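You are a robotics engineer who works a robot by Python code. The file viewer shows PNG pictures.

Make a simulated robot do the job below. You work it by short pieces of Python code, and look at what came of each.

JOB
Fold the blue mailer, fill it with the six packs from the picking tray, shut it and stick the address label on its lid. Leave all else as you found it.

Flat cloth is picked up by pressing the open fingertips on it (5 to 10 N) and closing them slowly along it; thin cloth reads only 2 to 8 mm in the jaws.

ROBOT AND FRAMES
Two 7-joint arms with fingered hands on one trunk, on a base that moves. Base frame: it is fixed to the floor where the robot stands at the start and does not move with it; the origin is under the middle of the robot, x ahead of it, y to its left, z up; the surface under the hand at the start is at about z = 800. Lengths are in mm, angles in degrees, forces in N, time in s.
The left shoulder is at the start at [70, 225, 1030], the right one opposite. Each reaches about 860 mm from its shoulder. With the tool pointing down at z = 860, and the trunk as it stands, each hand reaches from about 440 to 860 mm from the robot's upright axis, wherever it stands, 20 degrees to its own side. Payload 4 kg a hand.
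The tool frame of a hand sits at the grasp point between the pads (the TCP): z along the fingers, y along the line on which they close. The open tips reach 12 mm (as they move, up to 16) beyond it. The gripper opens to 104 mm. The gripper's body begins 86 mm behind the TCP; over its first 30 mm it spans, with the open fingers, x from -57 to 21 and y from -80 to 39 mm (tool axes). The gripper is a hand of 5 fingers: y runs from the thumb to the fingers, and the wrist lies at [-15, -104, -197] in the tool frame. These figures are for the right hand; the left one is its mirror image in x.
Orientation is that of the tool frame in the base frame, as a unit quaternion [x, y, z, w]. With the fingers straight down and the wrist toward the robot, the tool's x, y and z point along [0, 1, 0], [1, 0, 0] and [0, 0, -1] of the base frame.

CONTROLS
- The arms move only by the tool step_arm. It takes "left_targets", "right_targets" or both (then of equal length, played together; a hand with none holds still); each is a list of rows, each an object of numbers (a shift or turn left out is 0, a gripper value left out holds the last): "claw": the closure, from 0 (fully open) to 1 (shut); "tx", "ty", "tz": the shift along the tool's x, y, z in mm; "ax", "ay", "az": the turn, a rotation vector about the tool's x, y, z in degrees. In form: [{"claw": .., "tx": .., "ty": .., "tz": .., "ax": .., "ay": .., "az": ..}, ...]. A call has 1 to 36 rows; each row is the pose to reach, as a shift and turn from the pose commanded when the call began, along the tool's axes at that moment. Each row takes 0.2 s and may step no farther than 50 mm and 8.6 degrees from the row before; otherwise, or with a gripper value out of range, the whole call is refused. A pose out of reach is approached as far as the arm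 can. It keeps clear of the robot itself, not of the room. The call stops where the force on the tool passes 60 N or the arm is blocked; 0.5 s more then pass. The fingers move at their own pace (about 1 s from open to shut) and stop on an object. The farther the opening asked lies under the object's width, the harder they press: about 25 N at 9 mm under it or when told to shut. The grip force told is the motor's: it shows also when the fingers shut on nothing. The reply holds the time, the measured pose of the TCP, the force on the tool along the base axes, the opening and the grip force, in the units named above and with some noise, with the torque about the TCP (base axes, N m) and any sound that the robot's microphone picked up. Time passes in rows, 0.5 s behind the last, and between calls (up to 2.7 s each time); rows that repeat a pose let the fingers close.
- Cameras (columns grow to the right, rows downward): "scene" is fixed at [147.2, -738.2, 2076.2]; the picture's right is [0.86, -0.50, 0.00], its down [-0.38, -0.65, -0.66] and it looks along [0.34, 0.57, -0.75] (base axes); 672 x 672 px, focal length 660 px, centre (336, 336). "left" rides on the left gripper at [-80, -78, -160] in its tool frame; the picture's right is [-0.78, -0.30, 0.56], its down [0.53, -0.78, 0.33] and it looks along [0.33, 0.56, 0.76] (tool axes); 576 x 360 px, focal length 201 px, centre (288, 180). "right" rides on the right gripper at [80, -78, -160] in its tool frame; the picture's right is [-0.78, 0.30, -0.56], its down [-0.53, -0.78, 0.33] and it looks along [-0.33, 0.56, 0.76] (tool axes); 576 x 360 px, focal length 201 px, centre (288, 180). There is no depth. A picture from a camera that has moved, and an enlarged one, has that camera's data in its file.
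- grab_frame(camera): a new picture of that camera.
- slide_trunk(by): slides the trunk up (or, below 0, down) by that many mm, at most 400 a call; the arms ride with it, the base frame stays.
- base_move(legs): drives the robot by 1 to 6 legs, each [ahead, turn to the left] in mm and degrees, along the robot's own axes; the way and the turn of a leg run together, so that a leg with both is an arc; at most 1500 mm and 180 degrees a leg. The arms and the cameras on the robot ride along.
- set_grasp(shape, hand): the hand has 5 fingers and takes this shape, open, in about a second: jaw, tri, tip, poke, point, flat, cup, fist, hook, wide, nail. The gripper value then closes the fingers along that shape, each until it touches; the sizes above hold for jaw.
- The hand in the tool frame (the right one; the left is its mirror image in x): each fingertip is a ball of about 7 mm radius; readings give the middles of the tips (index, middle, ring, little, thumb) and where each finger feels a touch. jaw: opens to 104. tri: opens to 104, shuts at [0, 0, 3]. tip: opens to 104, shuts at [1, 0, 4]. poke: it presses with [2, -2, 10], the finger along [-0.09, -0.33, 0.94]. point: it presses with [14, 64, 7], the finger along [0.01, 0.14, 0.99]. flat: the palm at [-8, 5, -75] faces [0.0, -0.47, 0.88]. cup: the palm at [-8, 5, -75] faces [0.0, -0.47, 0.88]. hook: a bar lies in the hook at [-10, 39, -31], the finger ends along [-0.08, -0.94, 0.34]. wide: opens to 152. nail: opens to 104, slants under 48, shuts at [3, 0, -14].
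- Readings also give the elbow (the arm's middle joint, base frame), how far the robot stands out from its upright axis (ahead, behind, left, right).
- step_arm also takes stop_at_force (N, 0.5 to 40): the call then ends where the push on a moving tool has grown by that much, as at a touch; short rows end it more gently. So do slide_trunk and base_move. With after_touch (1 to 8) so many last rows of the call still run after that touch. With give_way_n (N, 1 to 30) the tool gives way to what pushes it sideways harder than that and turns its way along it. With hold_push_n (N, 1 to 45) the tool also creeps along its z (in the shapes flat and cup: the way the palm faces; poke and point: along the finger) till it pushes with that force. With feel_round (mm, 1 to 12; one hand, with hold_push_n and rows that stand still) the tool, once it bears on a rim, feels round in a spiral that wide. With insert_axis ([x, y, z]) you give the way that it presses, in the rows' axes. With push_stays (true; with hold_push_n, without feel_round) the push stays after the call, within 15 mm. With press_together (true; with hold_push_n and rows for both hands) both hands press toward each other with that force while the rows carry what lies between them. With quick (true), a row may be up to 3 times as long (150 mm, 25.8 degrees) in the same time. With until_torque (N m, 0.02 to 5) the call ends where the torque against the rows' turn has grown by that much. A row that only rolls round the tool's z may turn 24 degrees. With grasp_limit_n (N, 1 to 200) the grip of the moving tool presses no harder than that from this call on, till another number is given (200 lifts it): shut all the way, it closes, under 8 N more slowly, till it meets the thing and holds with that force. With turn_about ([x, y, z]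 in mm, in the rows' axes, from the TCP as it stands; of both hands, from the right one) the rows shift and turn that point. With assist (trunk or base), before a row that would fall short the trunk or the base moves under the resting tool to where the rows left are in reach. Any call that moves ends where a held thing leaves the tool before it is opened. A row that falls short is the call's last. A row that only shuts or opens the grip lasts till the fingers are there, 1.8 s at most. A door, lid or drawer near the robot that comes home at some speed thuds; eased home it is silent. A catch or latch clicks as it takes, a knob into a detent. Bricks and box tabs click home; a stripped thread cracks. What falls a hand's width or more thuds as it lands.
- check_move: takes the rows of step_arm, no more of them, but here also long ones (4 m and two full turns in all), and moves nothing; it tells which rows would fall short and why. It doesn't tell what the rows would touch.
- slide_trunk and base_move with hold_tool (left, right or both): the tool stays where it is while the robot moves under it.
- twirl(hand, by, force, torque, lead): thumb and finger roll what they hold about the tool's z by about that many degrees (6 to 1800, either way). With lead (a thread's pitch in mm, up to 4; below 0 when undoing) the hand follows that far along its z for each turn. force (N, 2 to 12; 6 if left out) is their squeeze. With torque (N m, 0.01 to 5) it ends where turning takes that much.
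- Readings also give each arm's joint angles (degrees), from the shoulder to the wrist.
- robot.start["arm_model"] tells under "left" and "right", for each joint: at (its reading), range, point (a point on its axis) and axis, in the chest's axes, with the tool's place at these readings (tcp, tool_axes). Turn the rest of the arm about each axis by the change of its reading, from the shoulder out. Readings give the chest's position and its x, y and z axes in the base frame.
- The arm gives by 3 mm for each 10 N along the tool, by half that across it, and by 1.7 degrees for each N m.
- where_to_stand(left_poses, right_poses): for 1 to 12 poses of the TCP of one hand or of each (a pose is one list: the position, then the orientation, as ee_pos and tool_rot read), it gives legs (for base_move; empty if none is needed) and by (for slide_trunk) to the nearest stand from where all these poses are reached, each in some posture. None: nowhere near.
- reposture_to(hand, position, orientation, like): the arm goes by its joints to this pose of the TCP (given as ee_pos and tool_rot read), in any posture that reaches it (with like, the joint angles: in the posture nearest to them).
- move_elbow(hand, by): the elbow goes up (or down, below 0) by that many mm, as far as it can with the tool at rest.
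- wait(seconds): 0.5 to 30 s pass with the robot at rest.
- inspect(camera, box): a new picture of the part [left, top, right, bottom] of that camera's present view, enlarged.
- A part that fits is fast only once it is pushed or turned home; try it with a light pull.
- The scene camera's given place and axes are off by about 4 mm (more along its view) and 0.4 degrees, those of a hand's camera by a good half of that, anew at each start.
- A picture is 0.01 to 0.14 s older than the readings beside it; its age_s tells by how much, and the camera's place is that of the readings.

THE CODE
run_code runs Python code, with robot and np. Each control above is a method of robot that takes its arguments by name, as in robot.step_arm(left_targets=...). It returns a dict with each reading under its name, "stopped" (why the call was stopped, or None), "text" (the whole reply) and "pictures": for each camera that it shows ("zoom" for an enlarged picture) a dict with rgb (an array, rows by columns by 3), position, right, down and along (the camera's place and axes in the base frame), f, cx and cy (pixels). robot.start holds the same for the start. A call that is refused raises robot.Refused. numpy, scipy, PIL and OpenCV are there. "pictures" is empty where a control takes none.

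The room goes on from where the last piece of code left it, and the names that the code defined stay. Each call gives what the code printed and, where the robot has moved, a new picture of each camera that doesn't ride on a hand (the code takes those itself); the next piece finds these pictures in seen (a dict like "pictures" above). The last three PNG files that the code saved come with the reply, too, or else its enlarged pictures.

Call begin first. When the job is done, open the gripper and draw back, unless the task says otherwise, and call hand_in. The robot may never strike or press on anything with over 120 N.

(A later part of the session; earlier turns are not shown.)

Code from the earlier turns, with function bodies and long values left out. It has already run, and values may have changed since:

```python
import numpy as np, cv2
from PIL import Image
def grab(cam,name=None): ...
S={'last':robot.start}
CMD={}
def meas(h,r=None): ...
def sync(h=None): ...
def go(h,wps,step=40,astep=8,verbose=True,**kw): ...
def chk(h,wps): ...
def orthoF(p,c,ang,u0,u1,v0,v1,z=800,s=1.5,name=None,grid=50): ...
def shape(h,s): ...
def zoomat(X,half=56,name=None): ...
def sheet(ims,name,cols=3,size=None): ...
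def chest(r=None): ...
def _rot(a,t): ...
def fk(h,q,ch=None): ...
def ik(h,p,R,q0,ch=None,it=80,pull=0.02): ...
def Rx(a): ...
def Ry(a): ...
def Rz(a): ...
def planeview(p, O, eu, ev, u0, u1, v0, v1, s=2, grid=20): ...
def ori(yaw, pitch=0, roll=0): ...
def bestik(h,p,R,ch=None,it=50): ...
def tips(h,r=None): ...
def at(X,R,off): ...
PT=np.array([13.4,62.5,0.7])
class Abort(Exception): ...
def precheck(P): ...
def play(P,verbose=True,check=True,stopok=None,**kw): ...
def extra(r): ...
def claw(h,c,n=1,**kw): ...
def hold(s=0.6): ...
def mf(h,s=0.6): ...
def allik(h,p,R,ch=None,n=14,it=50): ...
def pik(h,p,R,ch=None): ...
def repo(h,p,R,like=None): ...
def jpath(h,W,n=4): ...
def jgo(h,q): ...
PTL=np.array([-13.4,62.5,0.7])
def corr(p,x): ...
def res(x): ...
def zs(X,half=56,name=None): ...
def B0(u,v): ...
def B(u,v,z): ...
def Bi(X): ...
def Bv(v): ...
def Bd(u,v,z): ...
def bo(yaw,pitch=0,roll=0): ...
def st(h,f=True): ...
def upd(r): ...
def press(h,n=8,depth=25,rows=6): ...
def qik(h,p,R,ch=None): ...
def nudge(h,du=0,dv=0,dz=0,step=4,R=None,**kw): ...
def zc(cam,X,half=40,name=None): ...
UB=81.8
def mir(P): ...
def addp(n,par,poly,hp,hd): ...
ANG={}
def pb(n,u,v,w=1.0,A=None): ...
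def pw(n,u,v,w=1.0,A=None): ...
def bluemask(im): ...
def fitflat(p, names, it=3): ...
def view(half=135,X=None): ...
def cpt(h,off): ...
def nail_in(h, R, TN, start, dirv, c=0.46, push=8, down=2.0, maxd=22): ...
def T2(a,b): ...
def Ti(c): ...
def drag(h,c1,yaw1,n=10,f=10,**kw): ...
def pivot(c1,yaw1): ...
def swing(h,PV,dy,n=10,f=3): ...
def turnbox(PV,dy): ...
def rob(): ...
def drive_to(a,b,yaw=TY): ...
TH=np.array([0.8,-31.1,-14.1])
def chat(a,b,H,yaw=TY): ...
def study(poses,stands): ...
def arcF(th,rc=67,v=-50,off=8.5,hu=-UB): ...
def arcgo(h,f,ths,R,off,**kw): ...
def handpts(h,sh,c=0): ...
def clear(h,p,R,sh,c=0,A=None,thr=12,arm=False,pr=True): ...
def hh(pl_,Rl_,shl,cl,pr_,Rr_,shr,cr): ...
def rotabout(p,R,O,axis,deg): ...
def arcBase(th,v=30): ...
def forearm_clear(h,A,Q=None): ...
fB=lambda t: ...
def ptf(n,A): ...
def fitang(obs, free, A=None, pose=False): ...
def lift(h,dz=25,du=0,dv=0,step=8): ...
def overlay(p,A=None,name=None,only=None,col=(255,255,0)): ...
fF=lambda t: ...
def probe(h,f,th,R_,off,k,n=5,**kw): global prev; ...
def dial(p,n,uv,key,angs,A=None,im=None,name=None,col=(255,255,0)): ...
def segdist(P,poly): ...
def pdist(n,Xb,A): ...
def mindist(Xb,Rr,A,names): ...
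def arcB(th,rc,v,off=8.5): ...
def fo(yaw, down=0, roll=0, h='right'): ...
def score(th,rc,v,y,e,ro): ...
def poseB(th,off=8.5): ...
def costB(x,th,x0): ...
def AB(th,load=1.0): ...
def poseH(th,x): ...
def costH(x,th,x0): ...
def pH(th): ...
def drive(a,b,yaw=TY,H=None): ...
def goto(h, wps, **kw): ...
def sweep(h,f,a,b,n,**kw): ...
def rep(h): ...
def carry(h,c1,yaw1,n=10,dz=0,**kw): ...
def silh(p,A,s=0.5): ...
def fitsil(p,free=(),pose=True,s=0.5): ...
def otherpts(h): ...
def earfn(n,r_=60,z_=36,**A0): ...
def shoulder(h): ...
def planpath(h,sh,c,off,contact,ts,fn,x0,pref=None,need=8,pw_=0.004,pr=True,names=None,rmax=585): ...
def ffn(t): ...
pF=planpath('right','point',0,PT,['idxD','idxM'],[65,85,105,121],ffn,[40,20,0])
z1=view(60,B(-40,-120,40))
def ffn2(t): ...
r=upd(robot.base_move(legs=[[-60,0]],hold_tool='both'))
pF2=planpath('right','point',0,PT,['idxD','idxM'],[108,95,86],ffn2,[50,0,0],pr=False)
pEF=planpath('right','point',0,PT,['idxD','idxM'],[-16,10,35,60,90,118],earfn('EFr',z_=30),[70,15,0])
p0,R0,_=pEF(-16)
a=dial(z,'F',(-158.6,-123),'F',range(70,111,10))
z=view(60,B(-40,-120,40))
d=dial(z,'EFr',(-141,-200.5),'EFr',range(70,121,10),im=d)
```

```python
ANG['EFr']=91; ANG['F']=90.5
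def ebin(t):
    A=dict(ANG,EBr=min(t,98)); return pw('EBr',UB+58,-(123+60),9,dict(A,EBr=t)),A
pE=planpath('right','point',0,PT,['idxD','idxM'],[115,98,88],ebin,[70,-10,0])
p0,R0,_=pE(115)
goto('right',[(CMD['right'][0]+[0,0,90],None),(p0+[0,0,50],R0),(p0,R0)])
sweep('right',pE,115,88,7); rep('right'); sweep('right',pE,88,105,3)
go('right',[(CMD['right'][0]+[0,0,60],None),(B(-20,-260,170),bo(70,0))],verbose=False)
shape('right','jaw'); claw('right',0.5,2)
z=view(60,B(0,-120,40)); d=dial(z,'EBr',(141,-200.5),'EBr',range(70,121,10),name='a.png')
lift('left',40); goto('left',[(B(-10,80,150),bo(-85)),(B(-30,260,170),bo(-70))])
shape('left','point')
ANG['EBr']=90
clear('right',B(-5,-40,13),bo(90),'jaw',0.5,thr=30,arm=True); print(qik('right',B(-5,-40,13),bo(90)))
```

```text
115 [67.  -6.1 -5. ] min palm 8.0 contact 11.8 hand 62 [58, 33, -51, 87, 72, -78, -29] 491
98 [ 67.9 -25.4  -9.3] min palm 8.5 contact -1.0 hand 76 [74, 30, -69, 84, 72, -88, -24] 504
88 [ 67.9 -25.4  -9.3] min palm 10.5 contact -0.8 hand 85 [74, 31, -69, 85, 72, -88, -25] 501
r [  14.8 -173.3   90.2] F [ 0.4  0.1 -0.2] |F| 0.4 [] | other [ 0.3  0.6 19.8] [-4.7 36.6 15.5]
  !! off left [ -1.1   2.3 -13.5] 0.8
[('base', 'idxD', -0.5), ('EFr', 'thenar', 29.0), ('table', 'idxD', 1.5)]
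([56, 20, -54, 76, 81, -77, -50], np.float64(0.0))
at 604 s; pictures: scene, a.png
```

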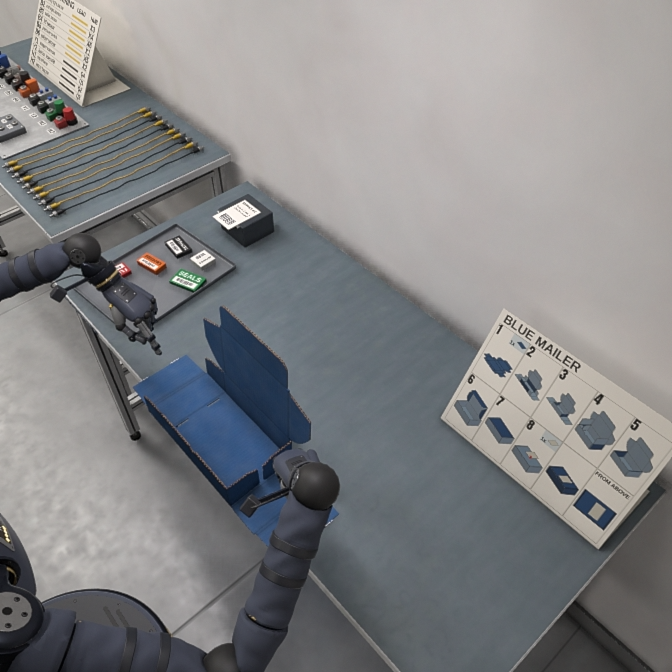

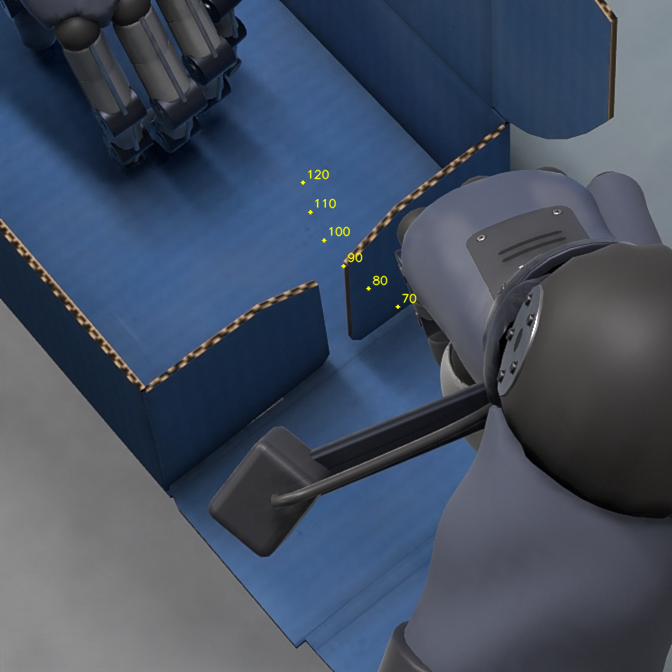

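```python
goto('right',[(B(-10,-60,160),bo(90),0.5),(B(-5,-38,110),bo(90)),(B(-5,-38,24),bo(90))]); press('right',20)
z=view(150,B(30,0,60)); fitsil(z,['B']); 
pEF=planpath('left','point',0,PTL,['idxD','idxM'],[-16,10,35,60,90,118],earfn('EFl',z_=28),[-70,15,0])
p0,R0,_=pEF(-16)
goto('left',[(p0+Bd(-5,0,110),R0),(p0,R0)])
sweep('left',pEF,-16,60,10); rep('left')
sweep('left',pEF,60,116,9); rep('left'); hold(6)
sweep('left',pEF,116,70,10); rep('left')
sync('left'); goto('left',[(CMD['left'][0]+Bd(0,90,20),None)])
z=view(60,B(-20,120,40)); d=dial(z,'F',(-158.6,123),'F',range(70,111,10)); d=dial(z,'EFl',(-141,200.5),'EFl',range(70,121,10),im=d,name='a.png')
```

```text
R tcp [ -5.3 -35.9  15.8] idx [-11.1  -3.7  12.1] mid [ 5.7 -3.2 11.3] thb [ -5.4 -69.3  12.8] F [-0.1 -1.2 19.7] touch [[9.3, 33.0, 12.3], [-7.4, 32.1, 11.9], None, None, [3.9, -38.3, 11.8]]
fit [339.7  60. ] 11.26 table [49.8 -9.9] {'B': 87.4} 2582
-16 [-61.5  20.4  13. ] min idxP 7.7 contact -0.5 hand 178 [26, 83, -57, 121, 104, -11, -54] 349
10 [-64.6  18.6   7.7] min idxP 12.0 contact -0.5 hand 171 [25, 75, -46, 111, 113, -30, -62] 396
35 [-66.8  17.2   4.2] min idxP 16.3 contact -0.5 hand 155 [30, 67, -44, 103, 110, -42, -60] 432
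60 [-68.   16.2   2. ] min idxP 19.4 contact -0.5 hand 133 [35, 61, -46, 97, 107, -49, -57] 453
90 [-68.1  16.1   1.4] min idxP 19.7 contact -0.5 hand 103 [39, 57, -48, 96, 103, -49, -53] 458
118 [-68.8  16.    1.1] min idxP 15.2 contact -0.5 hand 76 [41, 55, -51, 98, 100, -47, -48] 451
l [-44.  219.1  11.7] F [-0.2  0.7  0.4] |F| 0.8 [0] | other [-0.5 -1.6 20.1] [ -5.7 -37.9  15.3]
l [-34.3 161.6  11.5] F [0.2 0.5 0.2] |F| 0.6 [0] | other [-1.4 -0.5 20.1] [ -5.1 -37.5  15.2]
l [-38.5 210.4  12.9] F [0.5 0.2 0.3] |F| 0.6 [] | other [-0.4 -1.2 20.4] [ -5.4 -37.4  14.7]
at 632 s; pictures: scene, a.png
```

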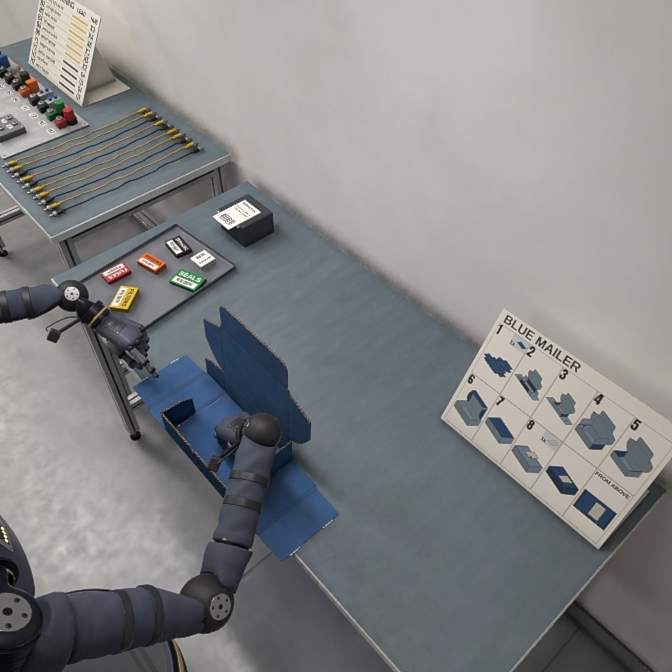

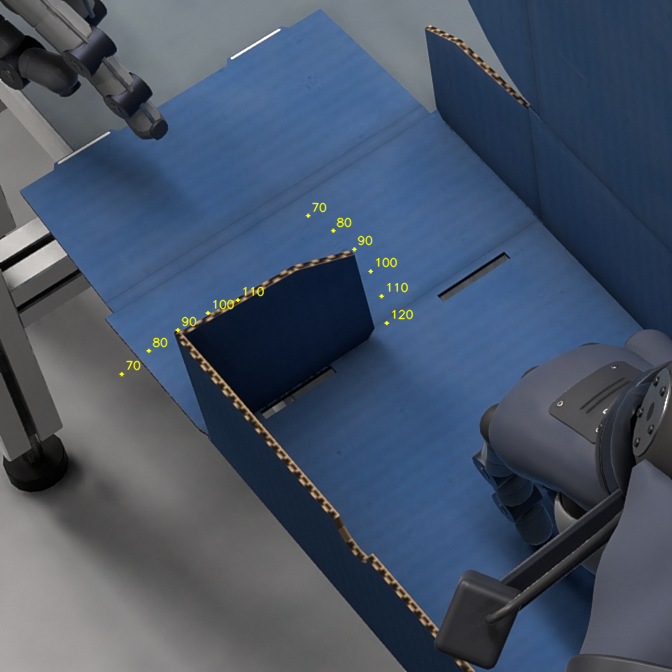

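```python
ANG['EFl']=91
r=upd(robot.base_move(legs=[[55,0]],hold_tool='both')); print(r['stopped']); sync('left')
pEB=planpath('left','point',0,PTL,['idxD','idxM'],[-14,10,35,60,90,118],earfn('EBl',r_=63,z_=32),[-85,15,0])
p0,R0,_=pEB(-14)
goto('left',[(p0+Bd(-30,60,50),R0),(p0+Bd(0,40,20),R0),(p0,R0)]); rep('left')
sweep('left',pEB,-14,60,10); rep('left')
sweep('left',pEB,60,115,9); rep('left'); hold(6)
sweep('left',pEB,115,70,10); rep('left')
sync('left'); goto('left',[(CMD['left'][0]+Bd(-10,90,30),None)])
z=view(60,B(20,120,40)); d=dial(z,'B',(159.1,123),'B',range(70,111,10)); d=dial(z,'EBl',(141,200.5),'EBl',range(70,121,10),im=d,name='a.png')
```

```text
None
-14 [-68.2  -6.4 -15.8] min idxP 3.8 contact -0.5 hand 181 [68, 38, -63, 54, 102, -84, -51] 589
10 [-75.9   2.5 -12. ] min idxP 7.9 contact -0.5 hand 173 [62, 42, -58, 59, 107, -83, -63] 576
35 [-79.7   7.8  -7.3] min idxP 12.4 contact -0.5 hand 156 [55, 47, -53, 69, 109, -78, -66] 549
60 [-81.8  10.7  -4.1] min idxP 16.5 contact -0.5 hand 134 [50, 50, -51, 78, 110, -73, -67] 523
90 [-82.8  12.1  -2.3] min idxP 18.3 contact -0.5 hand 102 [48, 50, -51, 84, 109, -69, -65] 503
118 [-81.1  15.7   1.3] min palm 7.9 contact -0.5 hand 73 [45, 50, -50, 89, 107, -61, -63] 486
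l [ 96.  246.6  36.5] F [ 0.3 -0.  -0.1] |F| 0.3 [] | other [ 2.7 -0.5 18.6] [ -7.4 -38.   14. ]
l [ 37.1 223.6  22.6] F [ 0.3  0.8 -0.1] |F| 0.9 [0] | other [ 2.3 -0.  21.9] [ -6.  -35.9  15. ]
l [ 26.2 166.8  20.3] F [-0.6  1.1 -0.2] |F| 1.2 [0] | other [ 2.3  1.  18.7] [ -6.4 -36.3  14.8]
l [ 32.1 214.8  22.2] F [-0.3  0.2  0.3] |F| 0.5 [] | other [ 1.8  1.4 19.7] [ -8.3 -36.4  14.7]
at 655 s; pictures: scene, a.png
```

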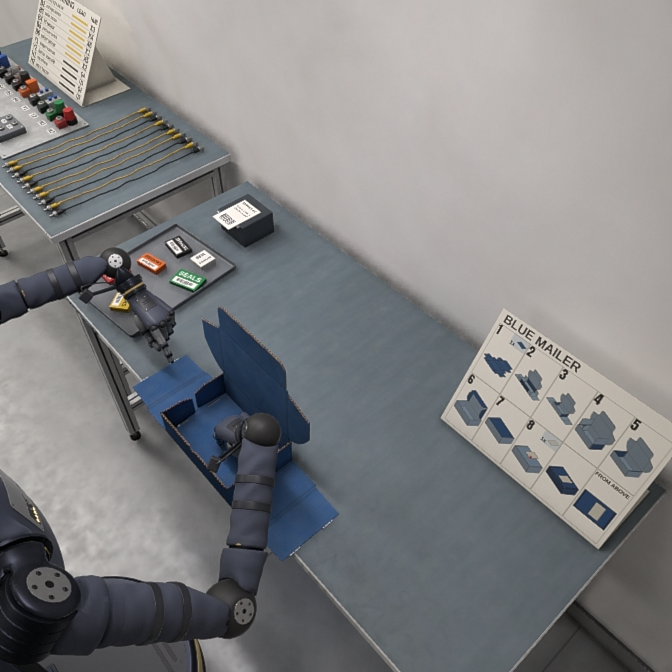

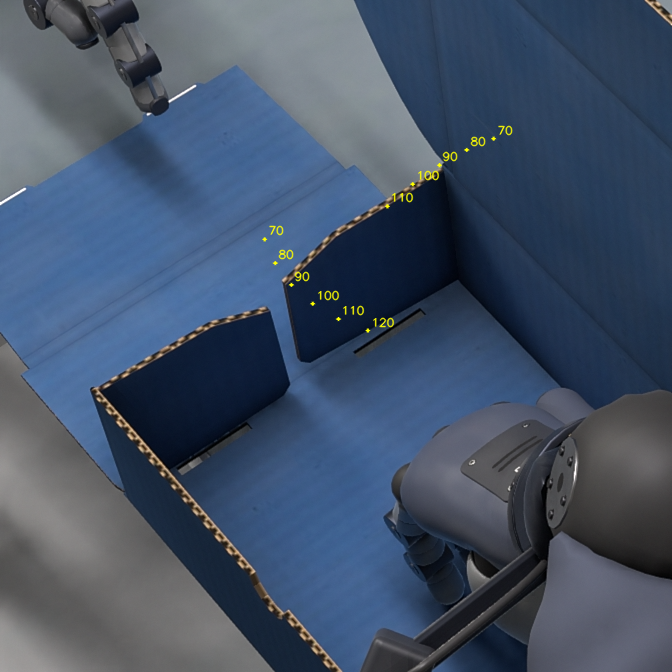

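```python
ANG['EBl']=88; ANG['B']=88.5
z=view(150,B(30,0,60)); fitsil(z,['B']); fitflat(z,['Il','Ir','Sl','Sr'],it=2)
def sideA(s,t):
    th=min(t,91); ph=24*np.clip(t/30,0,1)+max(0,t-91); return dict(ANG,**{'S'+s:th,'R'+s:ph/2,'I'+s:ph/2})
def sidefn(s):
    sg=1 if s=='l' else -1
    def fn(t):
        A=sideA(s,t); vv=np.interp(t,[0,100,150,175],[276,276,268,264]); uu=np.interp(t,[0,10,90],[-67,-67,-62])
        return pw('I'+s,uu,sg*vv,-7.5,A),A
    return fn
THL=TH*[-1,1,1]
pS=planpath('left','nail',0.55,THL,['thbD'],[-2,10,30,50,70,91,115,140,170],sidefn('l'),[-78,32,0],need=6)
```

```text
fit [339.4  60.2] 11.14 table [49.5 -9.6] {'B': 88.1} 2441
box [338.6  58.9] 11.39 n 58 res 0.2
-2 [-79.1  38.3   0.7] min thbP 5.7 contact -0.5 hand 191 [4, 49, -9, 89, 125, -72, -89] 485
10 [-78.3  35.6   0.5] min thbP 9.3 contact -0.5 hand 188 [5, 55, -10, 96, 126, -68, -82] 459
30 [-78.   33.9   0.5] min ringM 13.7 contact -0.5 hand 174 [12, 62, -14, 106, 127, -60, -71] 418
50 [-78.5  33.5   0. ] min midM 12.4 contact -0.5 hand 151 [22, 62, -22, 111, 124, -56, -62] 397
70 [-78.1  33.3  -0. ] min midM 12.5 contact -0.5 hand 125 [32, 60, -32, 115, 118, -50, -52] 377
91 [-78.1  33.3  -0. ] min thbP 14.4 contact -0.5 hand 92 [41, 56, -42, 117, 110, -45, -42] 368
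115 [-78.1  33.3  -0. ] min thbP 7.7 contact -0.5 hand 69 [42, 53, -47, 117, 105, -41, -40] 369
140 [-78.9  15.3  -0.7] min thbP 5.5 contact -0.5 hand 29 [56, 47, -61, 115, 89, -53, -22] 378
170 [-92.2  -4.9  33.3] min thbP 0.9 contact -0.5 hand 22 [55, 43, -69, 128, 47, -62, -22] 317
at 655 s; pictures: 808_zoom.png
```

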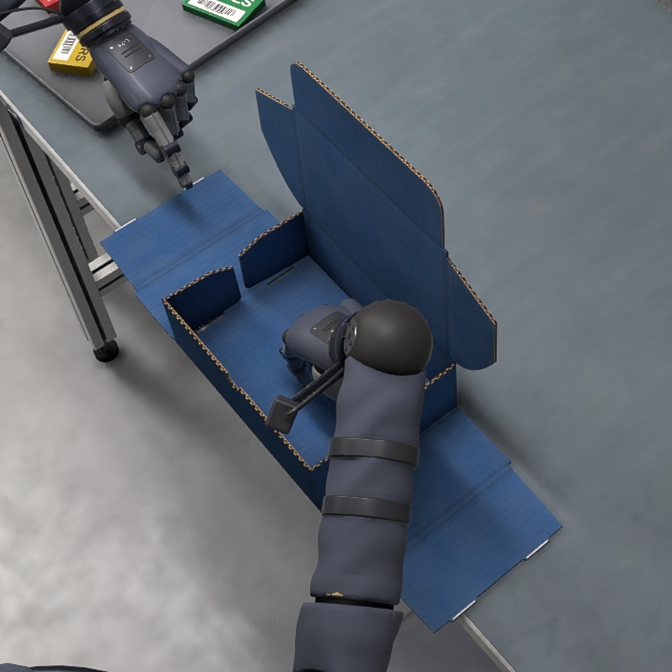

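```python
sync('left'); goto('left',[(B(-60,330,110),bo(-78,30))]); shape('left','nail'); claw('left',0.55,4,grasp_limit_n=200)
p0,R0,_=pS(-2); d=Bd(0.2,-0.98,0)
goto('left',[(p0-d*45+[0,0,40],R0),(p0-d*40,R0)]); st('left'); print('elbow',Bi(S['last']['left_elbow']))
clear('left',*meas('left'),'nail',0.55,thr=10)
go('left',[(p0,R0)],step=10,verbose=False,stop_at_force=3); st('left')
if not S['last']['stopped']:
    sweep('left',pS,-2,20,6); rep('left')
    sweep('left',pS,20,50,8); rep('left')
z=view(110,B(0,130,60)); overlay(z,sideA('l',50),'a.png',only=['Sl','Il']); grab('right','b.png');
```

```text
L tcp [-66.7 281.6  -6. ] idx [-64.8 267.8  23.8] mid [-65.3 315.3  28.5] thb [-73.5 313.2 -14.2] F [ 0.3 -0.  -0.3] touch None
elbow [-379.9  516.3  198.6]
[('table', 'thbP', -30.1)]
L tcp [-59.7 242.4  -5.7] idx [-58.  228.7  24.2] mid [-58.8 276.2  28.7] thb [-66.5 273.9 -14.1] F [-0.1 -0.4  0.2] touch None
l [-58.3 229.4  67.2] F [ 0.8  0.4 -1. ] |F| 1.3 [4] | other [ 0.3 -0.1 20.7] [ -7.  -35.3  16.1]
l [-56.7 171.5 134.1] F [-0.3  0.8 -0.4] |F| 1.0 [4] | other [ 0.5 -0.9 20.5] [ -6.5 -36.2  16.3]
at 669 s; pictures: scene, a.png, b.png
```

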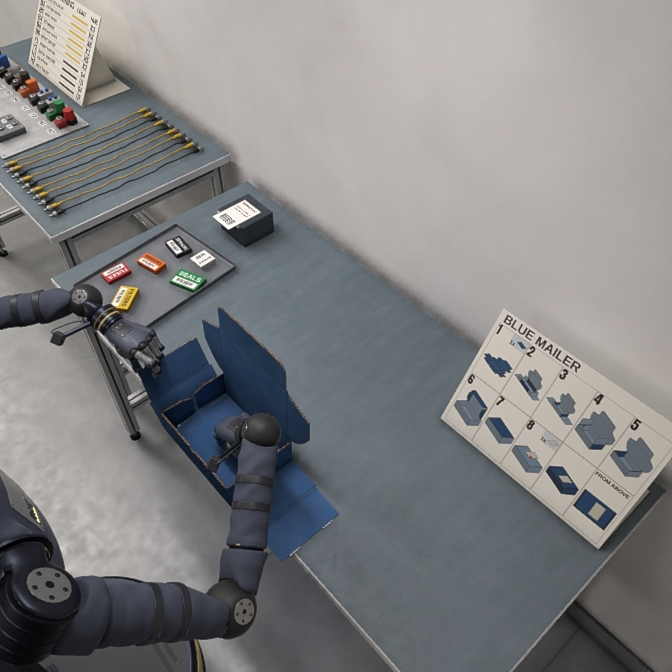

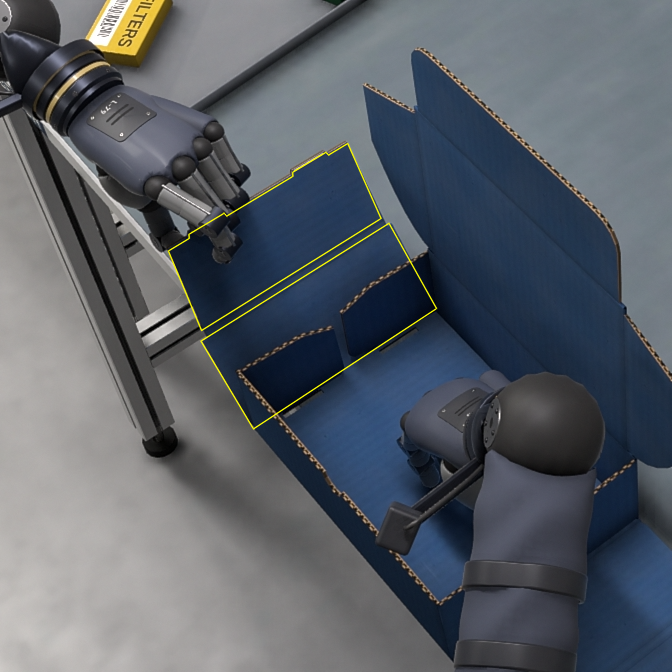

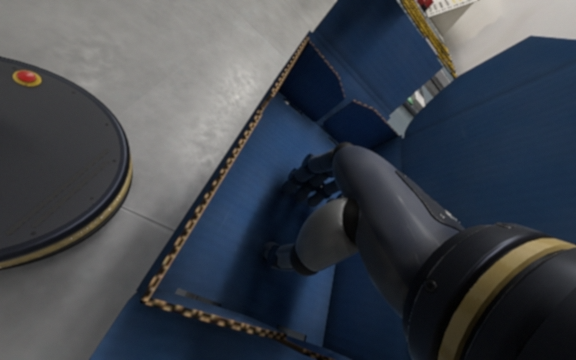

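```python
sweep('left',pS,50,72,5); rep('left')
sweep('left',pS,72,91,5); rep('left')
a=overlay(view(90,B(0,100,80)),sideA('l',91),only=['Sl','Il'])
sweep('left',pS,91,115,5); rep('left')
sweep('left',pS,115,138,5); rep('left')
b=overlay(view(90,B(0,100,80)),sideA('l',138),only=['Sl','Il']); sheet([a,b],'a.png',2)
```

```text
!! off left [ 2.  -3.2 -3.7] 0.3
l [-54.3 115.9 149.5] F [-0.   0.4 -0.4] |F| 0.5 [4] | other [ 0.4 -0.5 20.6] [ -6.6 -36.   15.9]
l [-53.7  69.9 154.8] F [-0.2  1.5 -0.2] |F| 1.5 [4] | other [ 0.3 -0.4 20.4] [ -6.1 -36.1  16.2]
l [-54.6  45.6 137.4] F [1.1 1.3 1.1] |F| 2.0 [4] | other [ 0.1 -1.1 20.6] [ -6.7 -36.6  15.8]
l [-52.8  32.5 106.6] F [-0.4 -0.2  1.5] |F| 1.6 [4] | other [ 0.9 -2.1 20.5] [ -5.5 -36.7  15.3]
at 678 s; pictures: scene, a.png
```

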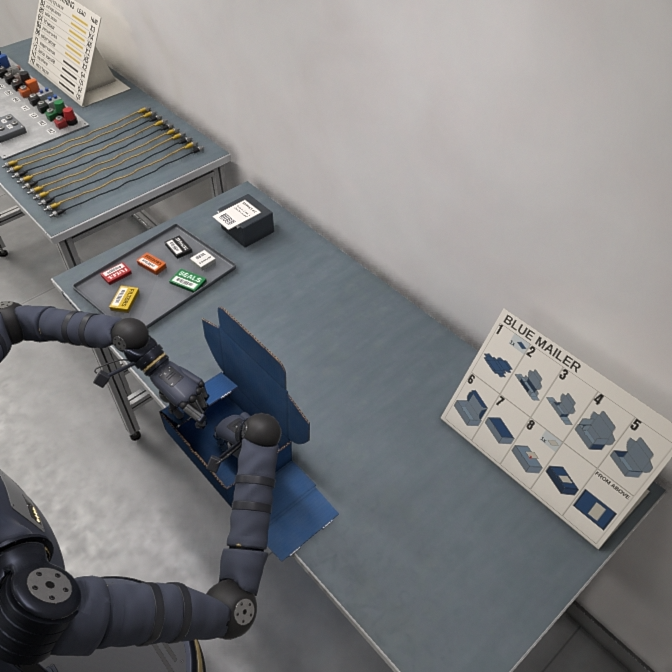

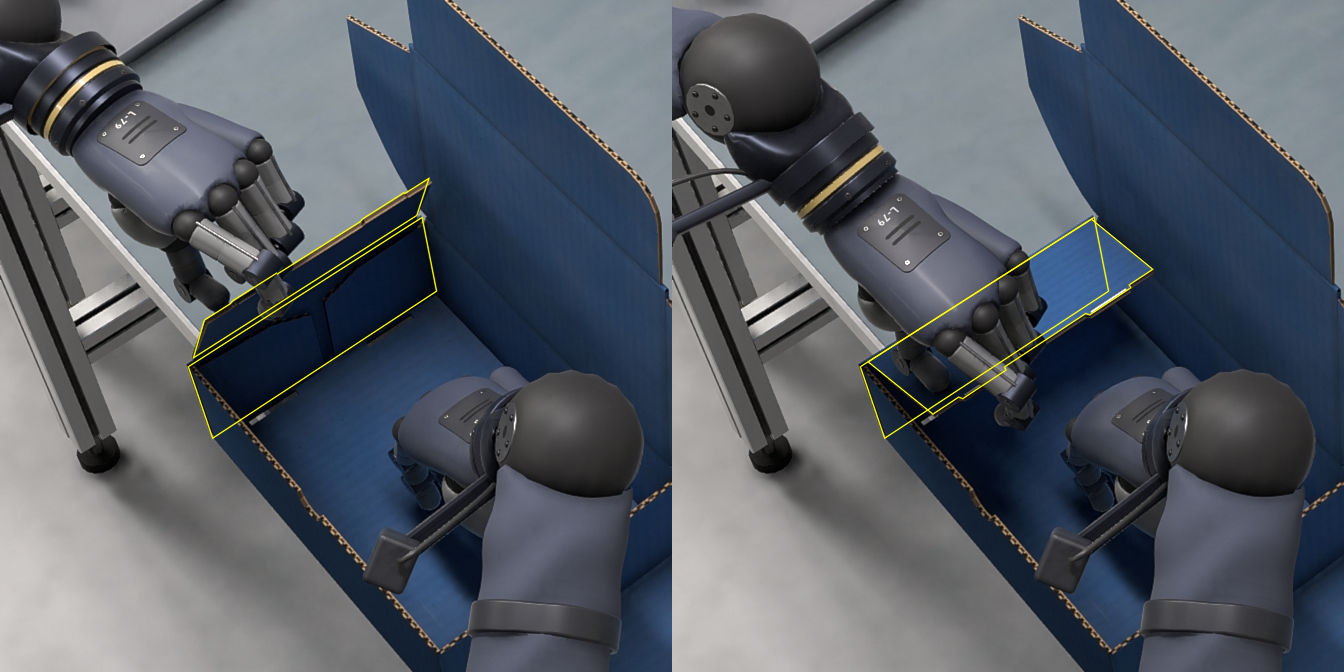

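```python
hold(7)
sweep('left',pS,138,50,18); rep('left')
sync('left'); goto('left',[(CMD['left'][0]+Bd(0,50,20),None),(B(-10,250,190),bo(-90,30))])
shape('left','jaw')
ANG.update(Sl=68,Rl=12,Il=12)
z=view(110,B(0,110,80)); overlay(z,name='a.png',only=['Sl','Il']);
```

```text
l [-56.1 170.7 132.7] F [-0.2 -0.   0.1] |F| 0.3 [] | other [ 0.4 -0.  20.1] [ -5.4 -35.9  15. ]
at 692 s; pictures: scene, a.png
```

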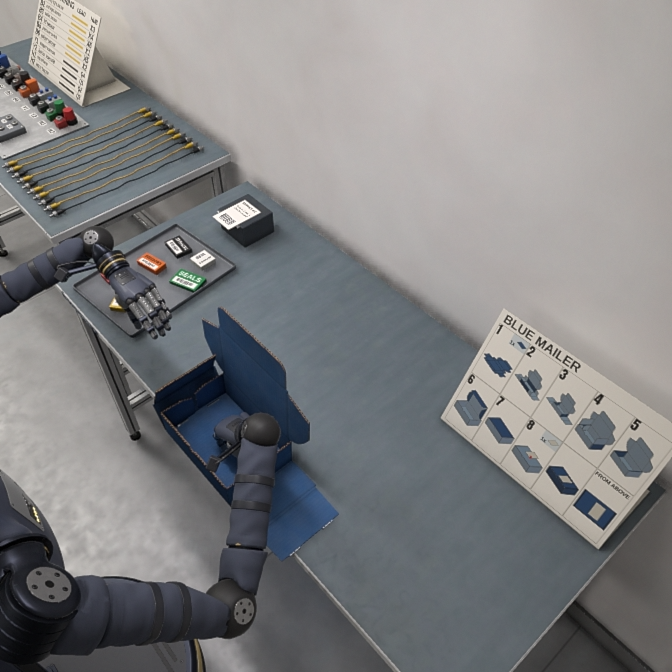

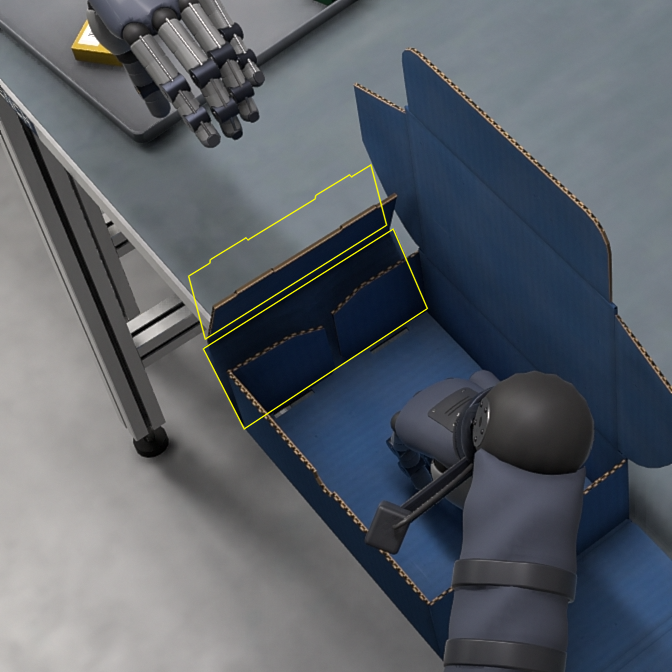

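```python
A=fitang([(z,'Il',76,285.8,(396,196)),(z,'Il',-76,285.8,(215,308)),(z,'Sl',-83,203.7,(207,345))],['Sl','Il'],{'Rl':21}); ANG.update(Sl=round(A['Sl']),Rl=21,Il=round(A['Il']))
def rollA(s,t):
    th=91 if t>=55 else 91-(55-t)*1.0; ph=t if t>=55 else 55-(55-t)*0.6
    return dict(ANG,**{'S'+s:th,'R'+s:ph/2,'I'+s:ph/2})
def rollpose(s,t,u0=-10):
    sg=1 if s=='l' else -1
    def fc(t):
        r_=np.interp(t,[20,75,110,135,180],[58,55,50,50,54]); X=pb('I'+s,0,sg*(210.7+r_),-7.5,rollA(s,t)); return np.array([sg*X[1],X[2]])
    tt=max(t,80); Tc=np.array([135+np.interp(tt,[80,120],[3,0]),np.interp(tt,[80,90,110,135,160,180],[62,58,52,42,30,25])])
    d=fc(tt)-Tc; L=np.linalg.norm(d); p=np.arctan2(d[1],-d[0])+np.arctan2(1,L); w=L-15.3
    yy=np.array([-np.cos(p),np.sin(p)]); zz=np.array([-np.sin(p),-np.cos(p)]); T=fc(t)-(w/2+7.5)*yy-4*zz
    return B(u0,sg*T[0],T[1]),bo(-90*sg,np.degrees(p)),float(np.clip(1-w/104,0,1)),rollA(s,t)
for t in [20,35,55,70,80,90,110,135,150,165,180]:
    p,R_,c,A=rollpose('l',t); print(t,Bi(p),round(c,2),round(np.degrees(np.arcsin(R_.apply([0,1,0])[2]))),hh(p,R_,'jaw',c,*meas('right'),'jaw',0.5),qik('left',p,R_)[0],end=' '); clear('left',p,R_,'jaw',c,A,thr=8)
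```

```text
{'Sl': 68.3, 'Il': 25.8} res [ 0.5 -0.5 -0.5  0.5 -2.6  3. ] [338.6  58.9] 11.39
20 [-10.  216.7 113.8] 0.38 30 (163.1, 'midD', 'palm') [36, 52, -26, 88, 122, -82, -71] [('Il', 'midM', -1.2)]
35 [-10.  172.2 120.8] 0.38 30 (122.1, 'midD', 'palm') [38, 49, -28, 92, 119, -77, -66] [('Il', 'midD', 0.5)]
55 [-10.  116.3 106.9] 0.38 30 (64.9, 'midD', 'palm') [39, 45, -34, 95, 114, -71, -62] [('Il', 'idxD', 0.4)]
70 [-10.  107.8  94.1] 0.38 30 (52.6, 'midD', 'palm') [38, 44, -35, 95, 113, -70, -63] [('Sl', 'thbD', 7.3), ('Il', 'idxD', 0.1)]
80 [-10.  104.5  84.5] 0.38 30 (47.4, 'midD', 'palm') [38, 43, -35, 94, 113, -69, -64] [('EFl', 'thbD', 7.0), ('Sl', 'thbD', 3.8), ('Il', 'idxD', -0.1)]
90 [-10.  103.3  77.8] 0.4 26 (44.6, 'midD', 'palm') [40, 44, -39, 95, 111, -68, -62] [('EFl', 'thbD', 6.2), ('Sl', 'thbD', 3.0), ('Il', 'idxD', -0.2)]
110 [-10.  103.4  65.7] 0.48 18 (39.1, 'midD', 'midP') [46, 45, -46, 96, 106, -68, -57] [('EFl', 'thbD', 4.7), ('Sl', 'thbD', 1.4), ('Il', 'idxD', -0.5)]
135 [-10.  106.6  50.1] 0.59 10 (34.4, 'midM', 'midP') [50, 45, -53, 97, 100, -68, -52] [('EFl', 'thbD', 4.0), ('Sl', 'thbD', 0.5), ('Il', 'idxD', -0.6)]
150 [-10.  110.5  40.7] 0.67 7 (37.8, 'midM', 'midP') [52, 45, -55, 97, 98, -68, -51] [('EFl', 'thbD', 3.7), ('Sl', 'thbD', 0.0), ('Il', 'idxD', -0.9)]
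165 [-10.  116.   33.1] 0.78 4 (40.9, 'midP', 'midP') [53, 45, -57, 97, 96, -69, -50] [('EFl', 'thbD', 3.0), ('Sl', 'thbD', -0.8), ('Rl', 'litP', 7.8), ('Il', 'idxD', -1.5)]
180 [-10.  122.5  28.2] 0.91 1 (48.9, 'midP', 'midP') [54, 45, -59, 97, 94, -70, -48] [('EFl', 'idxD', 1.2), ('EBl', 'litD', 4.3), ('Sl', 'thbD', -1.7), ('Rl', 'litP', -0.8), ('Il', 'litD', -2.2)]
at 692 s; pictures: none, as the robot has not moved
```

```python
def rsweep(h,s,a,b,n,**kw): return play({h:[rollpose(s,t)[:3] for t in np.linspace(a,b,n+1)[1:]]},verbose=False,**kw)
p,R_,c,A=rollpose('l',20)
goto('left',[(p+Bd(0,20,20),R_,c),(p,R_,c)]); claw('left',c,2); rep('left')
rsweep('left','l',20,70,12); rep('left')
rsweep('left','l',70,110,8); rep('left')
a=overlay(view(80,B(0,100,60)),rollA('l',110),only=['Sl','Il'])
rsweep('left','l',110,150,10); rep('left'); print(S['last']['left_gripper_width'],S['last']['left_gripper_force'])
b=overlay(view(80,B(0,100,60)),rollA('l',150),only=['Sl','Il']); sheet([a,b],'a.png',2); grab('left','b.png');
```

```text
l [-11.4 215.8 114.5] F [-0.1 -0.1 -0.2] |F| 0.3 [] | other [-0.5 -1.8 20.9] [ -7.  -35.2  14.9]
l [-11.7 109.   93.7] F [-0.5  0.8  1.5] |F| 1.8 [1] | other [ 1.   0.4 20.3] [ -6.4 -35.   14.5]
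l [-11.3 105.   66.1] F [ 0.3 -0.6  1.8] |F| 1.9 [0, 1] | other [ 0.4 -0.1 21. ] [ -6.8 -35.3  14.7]
l [-11.3 109.6  41.4] F [ 0.1 -0.5  2.5] |F| 2.6 [0, 1] | other [ 0.8  0.7 20. ] [ -6.6 -35.5  14.3]
35.5 1.4
at 705 s; pictures: scene, a.png, b.png
```

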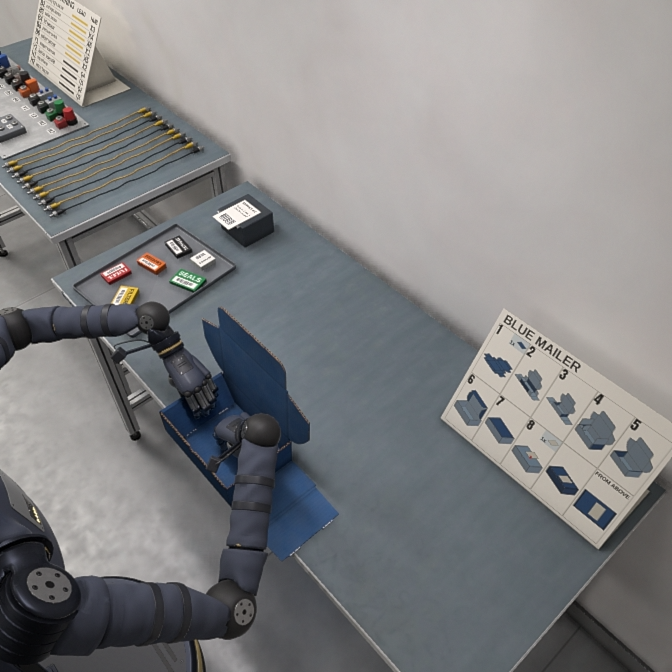

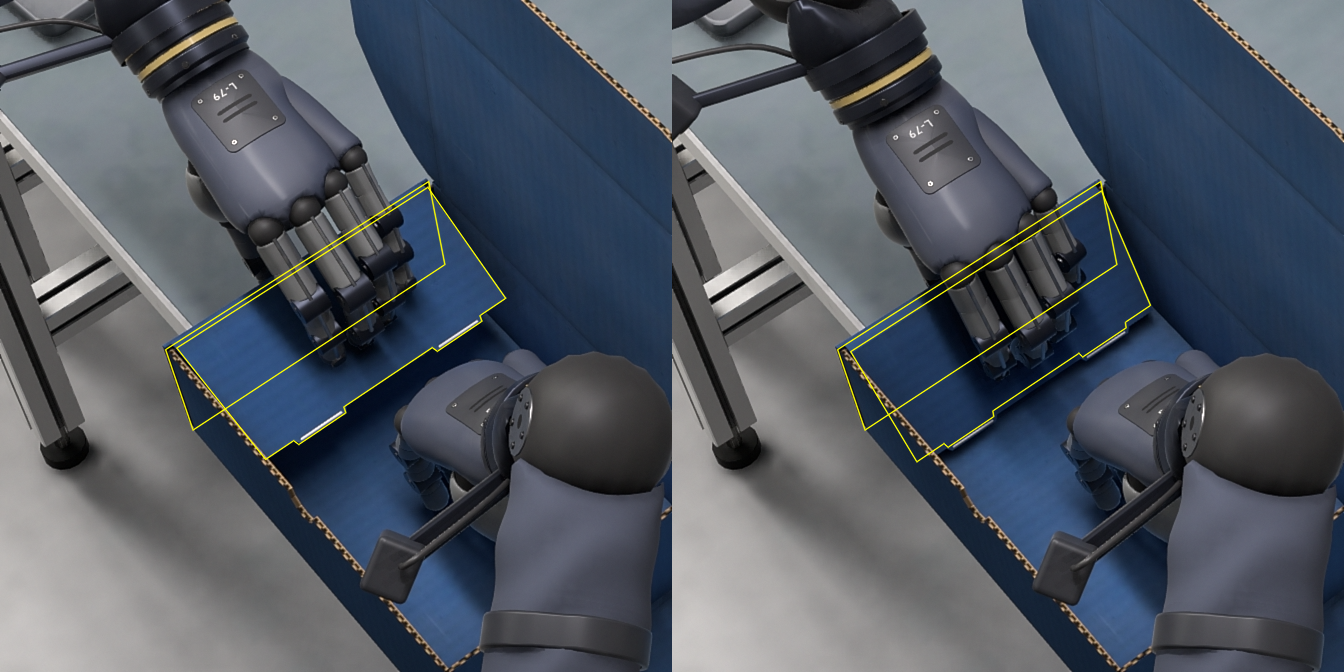

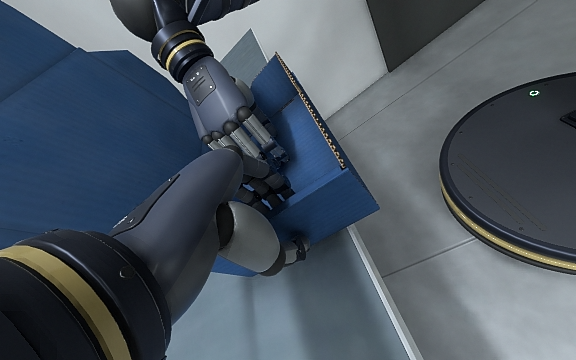

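```python
def grip(h): print('  width',S['last'][h+'_gripper_width'],'grip',S['last'][h+'_gripper_force'])
for a_,b_ in [(150,165),(165,173),(173,180)]:
    r=rsweep('left','l',a_,b_,4); extra(r); rep('left'); grip('left')
z=view(60,B(0,100,30)); Image.fromarray(z['rgb']).save('a.png')
```

```text
!! off left [-0.9 -0.7  5.1] 0.5
  > left_touch: [[-6.2, 13.6, 5.0], [10.3, 14.0, 5.1], -, -, [-0.1, -10.0, 0.8]]
  > right_still pressing with: 20
  > right_touch: [[9.9, 35.0, 11.2], [-6.7, 31.2, 12.6], -, -, [4.2, -38.3, 11.7]]
l [-11.1 115.3  36.6] F [-1.5 -1.5  6.8] |F| 7.1 [0, 1, 4] | other [ 0.5  0.8 19.5] [ -7.3 -37.6  15.5]
  width 27.0 grip 9.7
  !! off left [ 0.9 -3.7  5.1] 0.8
  > left_touch: [[-5.6, 13.3, 3.9], [10.4, 13.4, 4.2], [27.4, 12.4, 1.0], -, [0.2, -10.0, 1.9]]
  > right_still pressing with: 20
  > right_touch: [[9.5, 34.3, 12.2], -, -, -, [4.7, -37.5, 11.9]]
l [-10.  115.5  35.5] F [-0.2 -3.6 11.2] |F| 11.8 [0, 1, 2, 4] | other [ 1.4 -1.2 19.9] [ -6.6 -35.8  14.6]
  width 22.4 grip 18.3
  !! off left [ 1.  -6.4  7.3] 1.1
  > left_touch: [[-4.8, 14.1, 4.5], [12.2, 14.5, 5.7], [28.2, 12.9, 1.9], -, [-0.2, -8.5, 1.1]]
  > right_still pressing with: 20
  > right_touch: [[10.7, 35.9, 12.8], [-7.0, 32.2, 11.7], -, -, [3.7, -36.2, 12.1]]
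l [-11.4 116.4  36.3] F [-1.6 -7.8 13.9] |F| 16.0 [0, 1, 2, 4] | other [ 1.9  0.1 18.4] [ -6.7 -35.6  14.3]
  width 21.1 grip 25.4
at 711 s; pictures: scene, a.png
```

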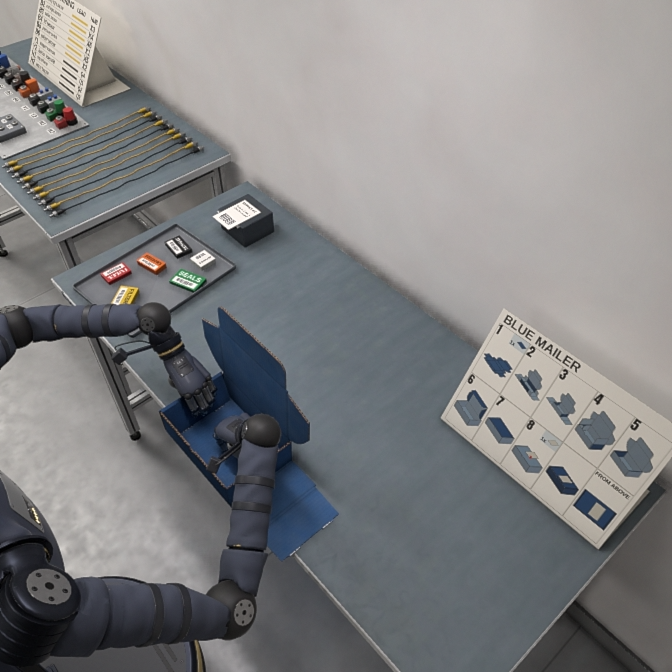

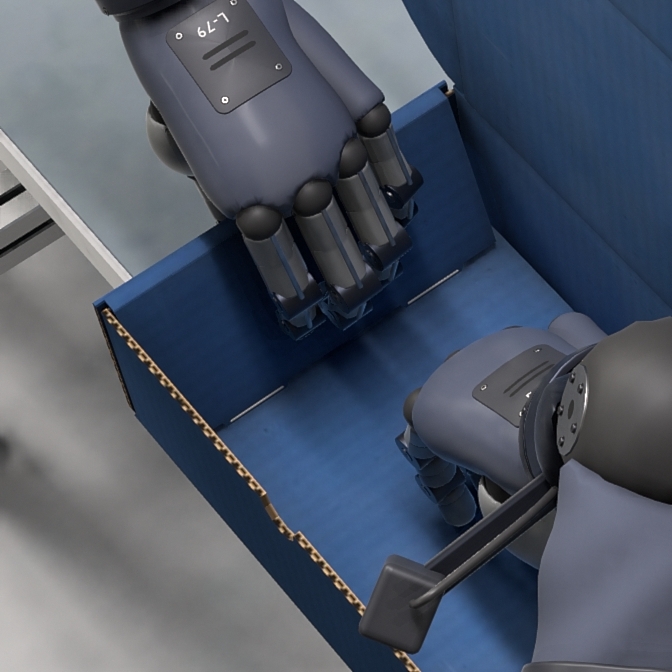

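```python
for dz,dv in [(4,-3),(3,-1),(3,0)]:
    r=nudge('left',dv=dv,dz=dz); extra(r) if 'click' in r['text'] else None; rep('left'); grip('left')
z=view(60,B(0,100,30)); Image.fromarray(z['rgb']).save('a.png')
```

```text
!! off left [-0.7 -3.6  4.3] 0.9
l [-11.4 116.1  36.6] F [-1.3 -4.5  9.2] |F| 10.4 [0, 1, 2, 4] | other [ 2.3  1.2 19.9] [ -6.2 -36.8  16.1]
  width 20.9 grip 24.5
l [-12.3 117.3  37.6] F [-0.4 -4.2  4.4] |F| 6.1 [0, 1, 2, 4] | other [ 1.2  2.1 19.8] [ -6.1 -36.4  16. ]
  width 20.7 grip 24.9
l [-12.3 117.2  38. ] F [ 0.3 -4.6  0.2] |F| 4.6 [0, 1, 2, 4] | other [-0.1  1.5 20.9] [ -6.8 -36.9  16.1]
  width 19.9 grip 25.0
at 715 s; pictures: scene, a.png
```

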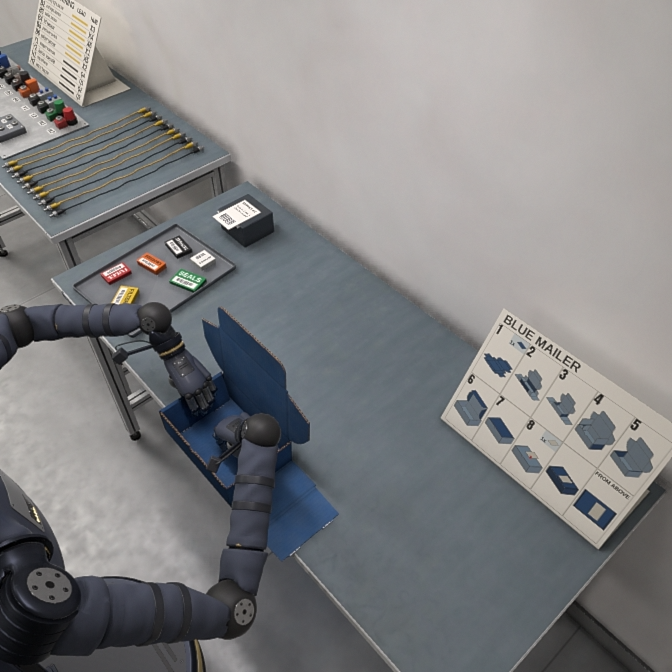

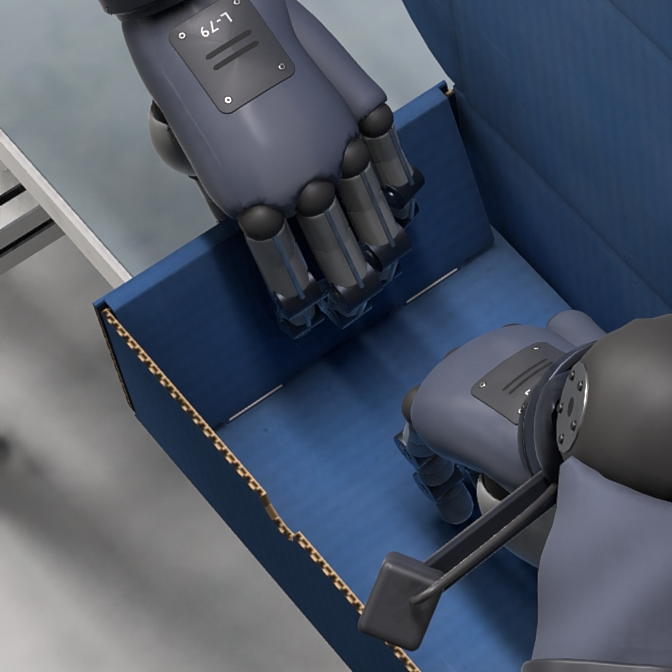

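```python
r=nudge('left',dz=3.5); extra(r) if 'click' in r['text'] else None; rep('left'); grip('left')
r=hold(4); extra(r) if 'click' in r['text'] else None; rep('left'); grip('left')
if S['last']['left_gripper_width']>13:
    nudge('left',dz=-3)
    claw('left',0.70,3,stopok=True); rep('left'); grip('left'); sync('left')
    z=view(60,B(0,100,30)); Image.fromarray(z['rgb']).save('a.png')
    clear('left',B(-10,114,19),bo(-90,0),'jaw',0.72,rollA('l',165),thr=8)
```

```text
l [-10.2 118.   38.3] F [ 1.  -2.9 -4.5] |F| 5.4 [0, 1, 2, 3, 4] | other [-1.2  1.1 20.8] [ -6.9 -36.7  15.9]
  width 16.4 grip 20.8
l [-10.1 117.8  38.5] F [ 0.7 -2.8 -3.4] |F| 4.5 [0, 1, 2, 4] | other [-0.8 -0.1 21.2] [ -6.1 -35.8  14.5]
  width 16.4 grip 18.9
l [ -8.6 118.6  38.9] F [-0.  -0.4  0.5] |F| 0.6 [0, 1] | other [-0.7 -0.4 20.1] [ -6.3 -35.1  16.4]
  width 31.6 grip 0.1
[('base', 'idxD', 5.3), ('EFl', 'thbD', 4.7), ('Sl', 'thbD', 0.7), ('Rl', 'thenar', 5.9), ('Il', 'idxD', -0.3), ('table', 'idxD', 7.3)]
at 724 s; pictures: scene, a.png
```

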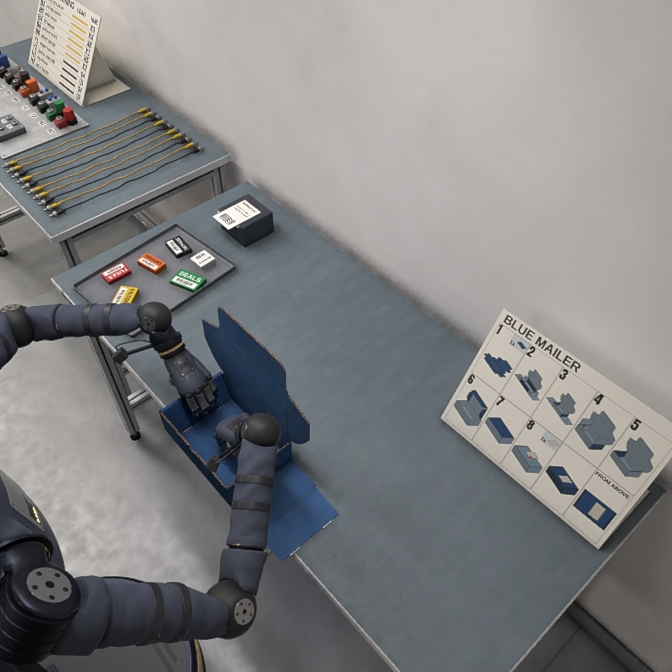

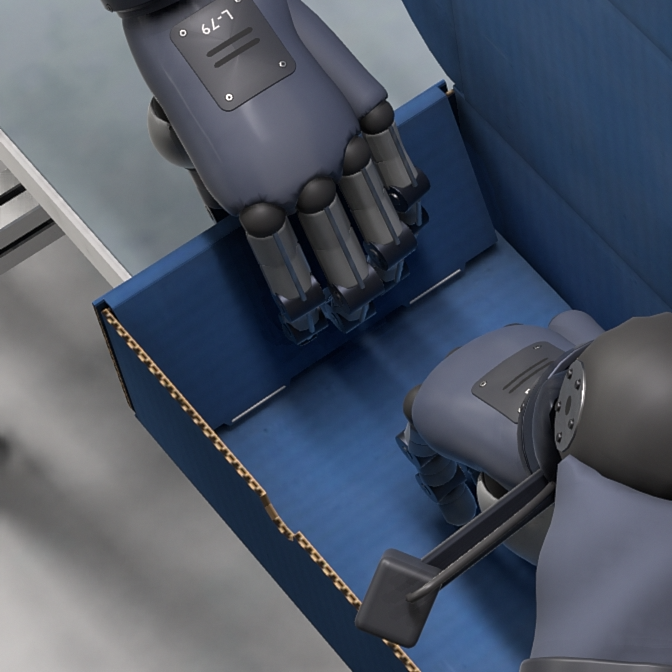

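```python
go('left',[(B(-9,116,21),bo(-90,0),0.70)],step=4,verbose=False); rep('left')
R_=bo(-90,0)
r=play({'left':[(B(-9,117,21),R_,0.8),(B(-9,118.5,22),R_,0.9),(B(-9,120,23.5),R_,1),(B(-9,121,25),R_,1),(B(-9,121,25),R_,1),(B(-9,121,25),R_,1)]},verbose=False); extra(r); rep('left'); grip('left')
z=view(60,B(0,100,30)); Image.fromarray(z['rgb']).save('a.png')
```

```text
l [-11.8 114.8  21.7] F [ 0.1 -0.8  0.4] |F| 0.9 [1] | other [-1.1 -1.1 19.5] [ -6.4 -35.1  16.4]
  !! off left [-3.2  0.4 -4.6] 0.2
  > left_mean force: [-0.27, 3.27, -5.77]
  > left_touch: [[-4.6, 6.5, 2.8], [11.0, 6.5, 3.4], [26.6, 6.5, -0.8], [43.1, 5.7, -12.6], [-0.4, -3.0, 0.8]]
  > right_mean force: [-0.85, -1.46, 19.73]
  > right_still pressing with: 20
  > right_touch: [[9.8, 35.0, 12.7], [-6.9, 31.5, 12.6], -, -, [4.1, -37.5, 11.1]]
l [-12.  121.7  20.7] F [ 0.2  2.4 -4.9] |F| 5.4 [0, 1, 2, 3, 4] | other [-0.7 -0.5 20.7] [ -6.5 -36.1  14.2]
  width 9.0 grip 25.3
at 729 s; pictures: scene, a.png
```

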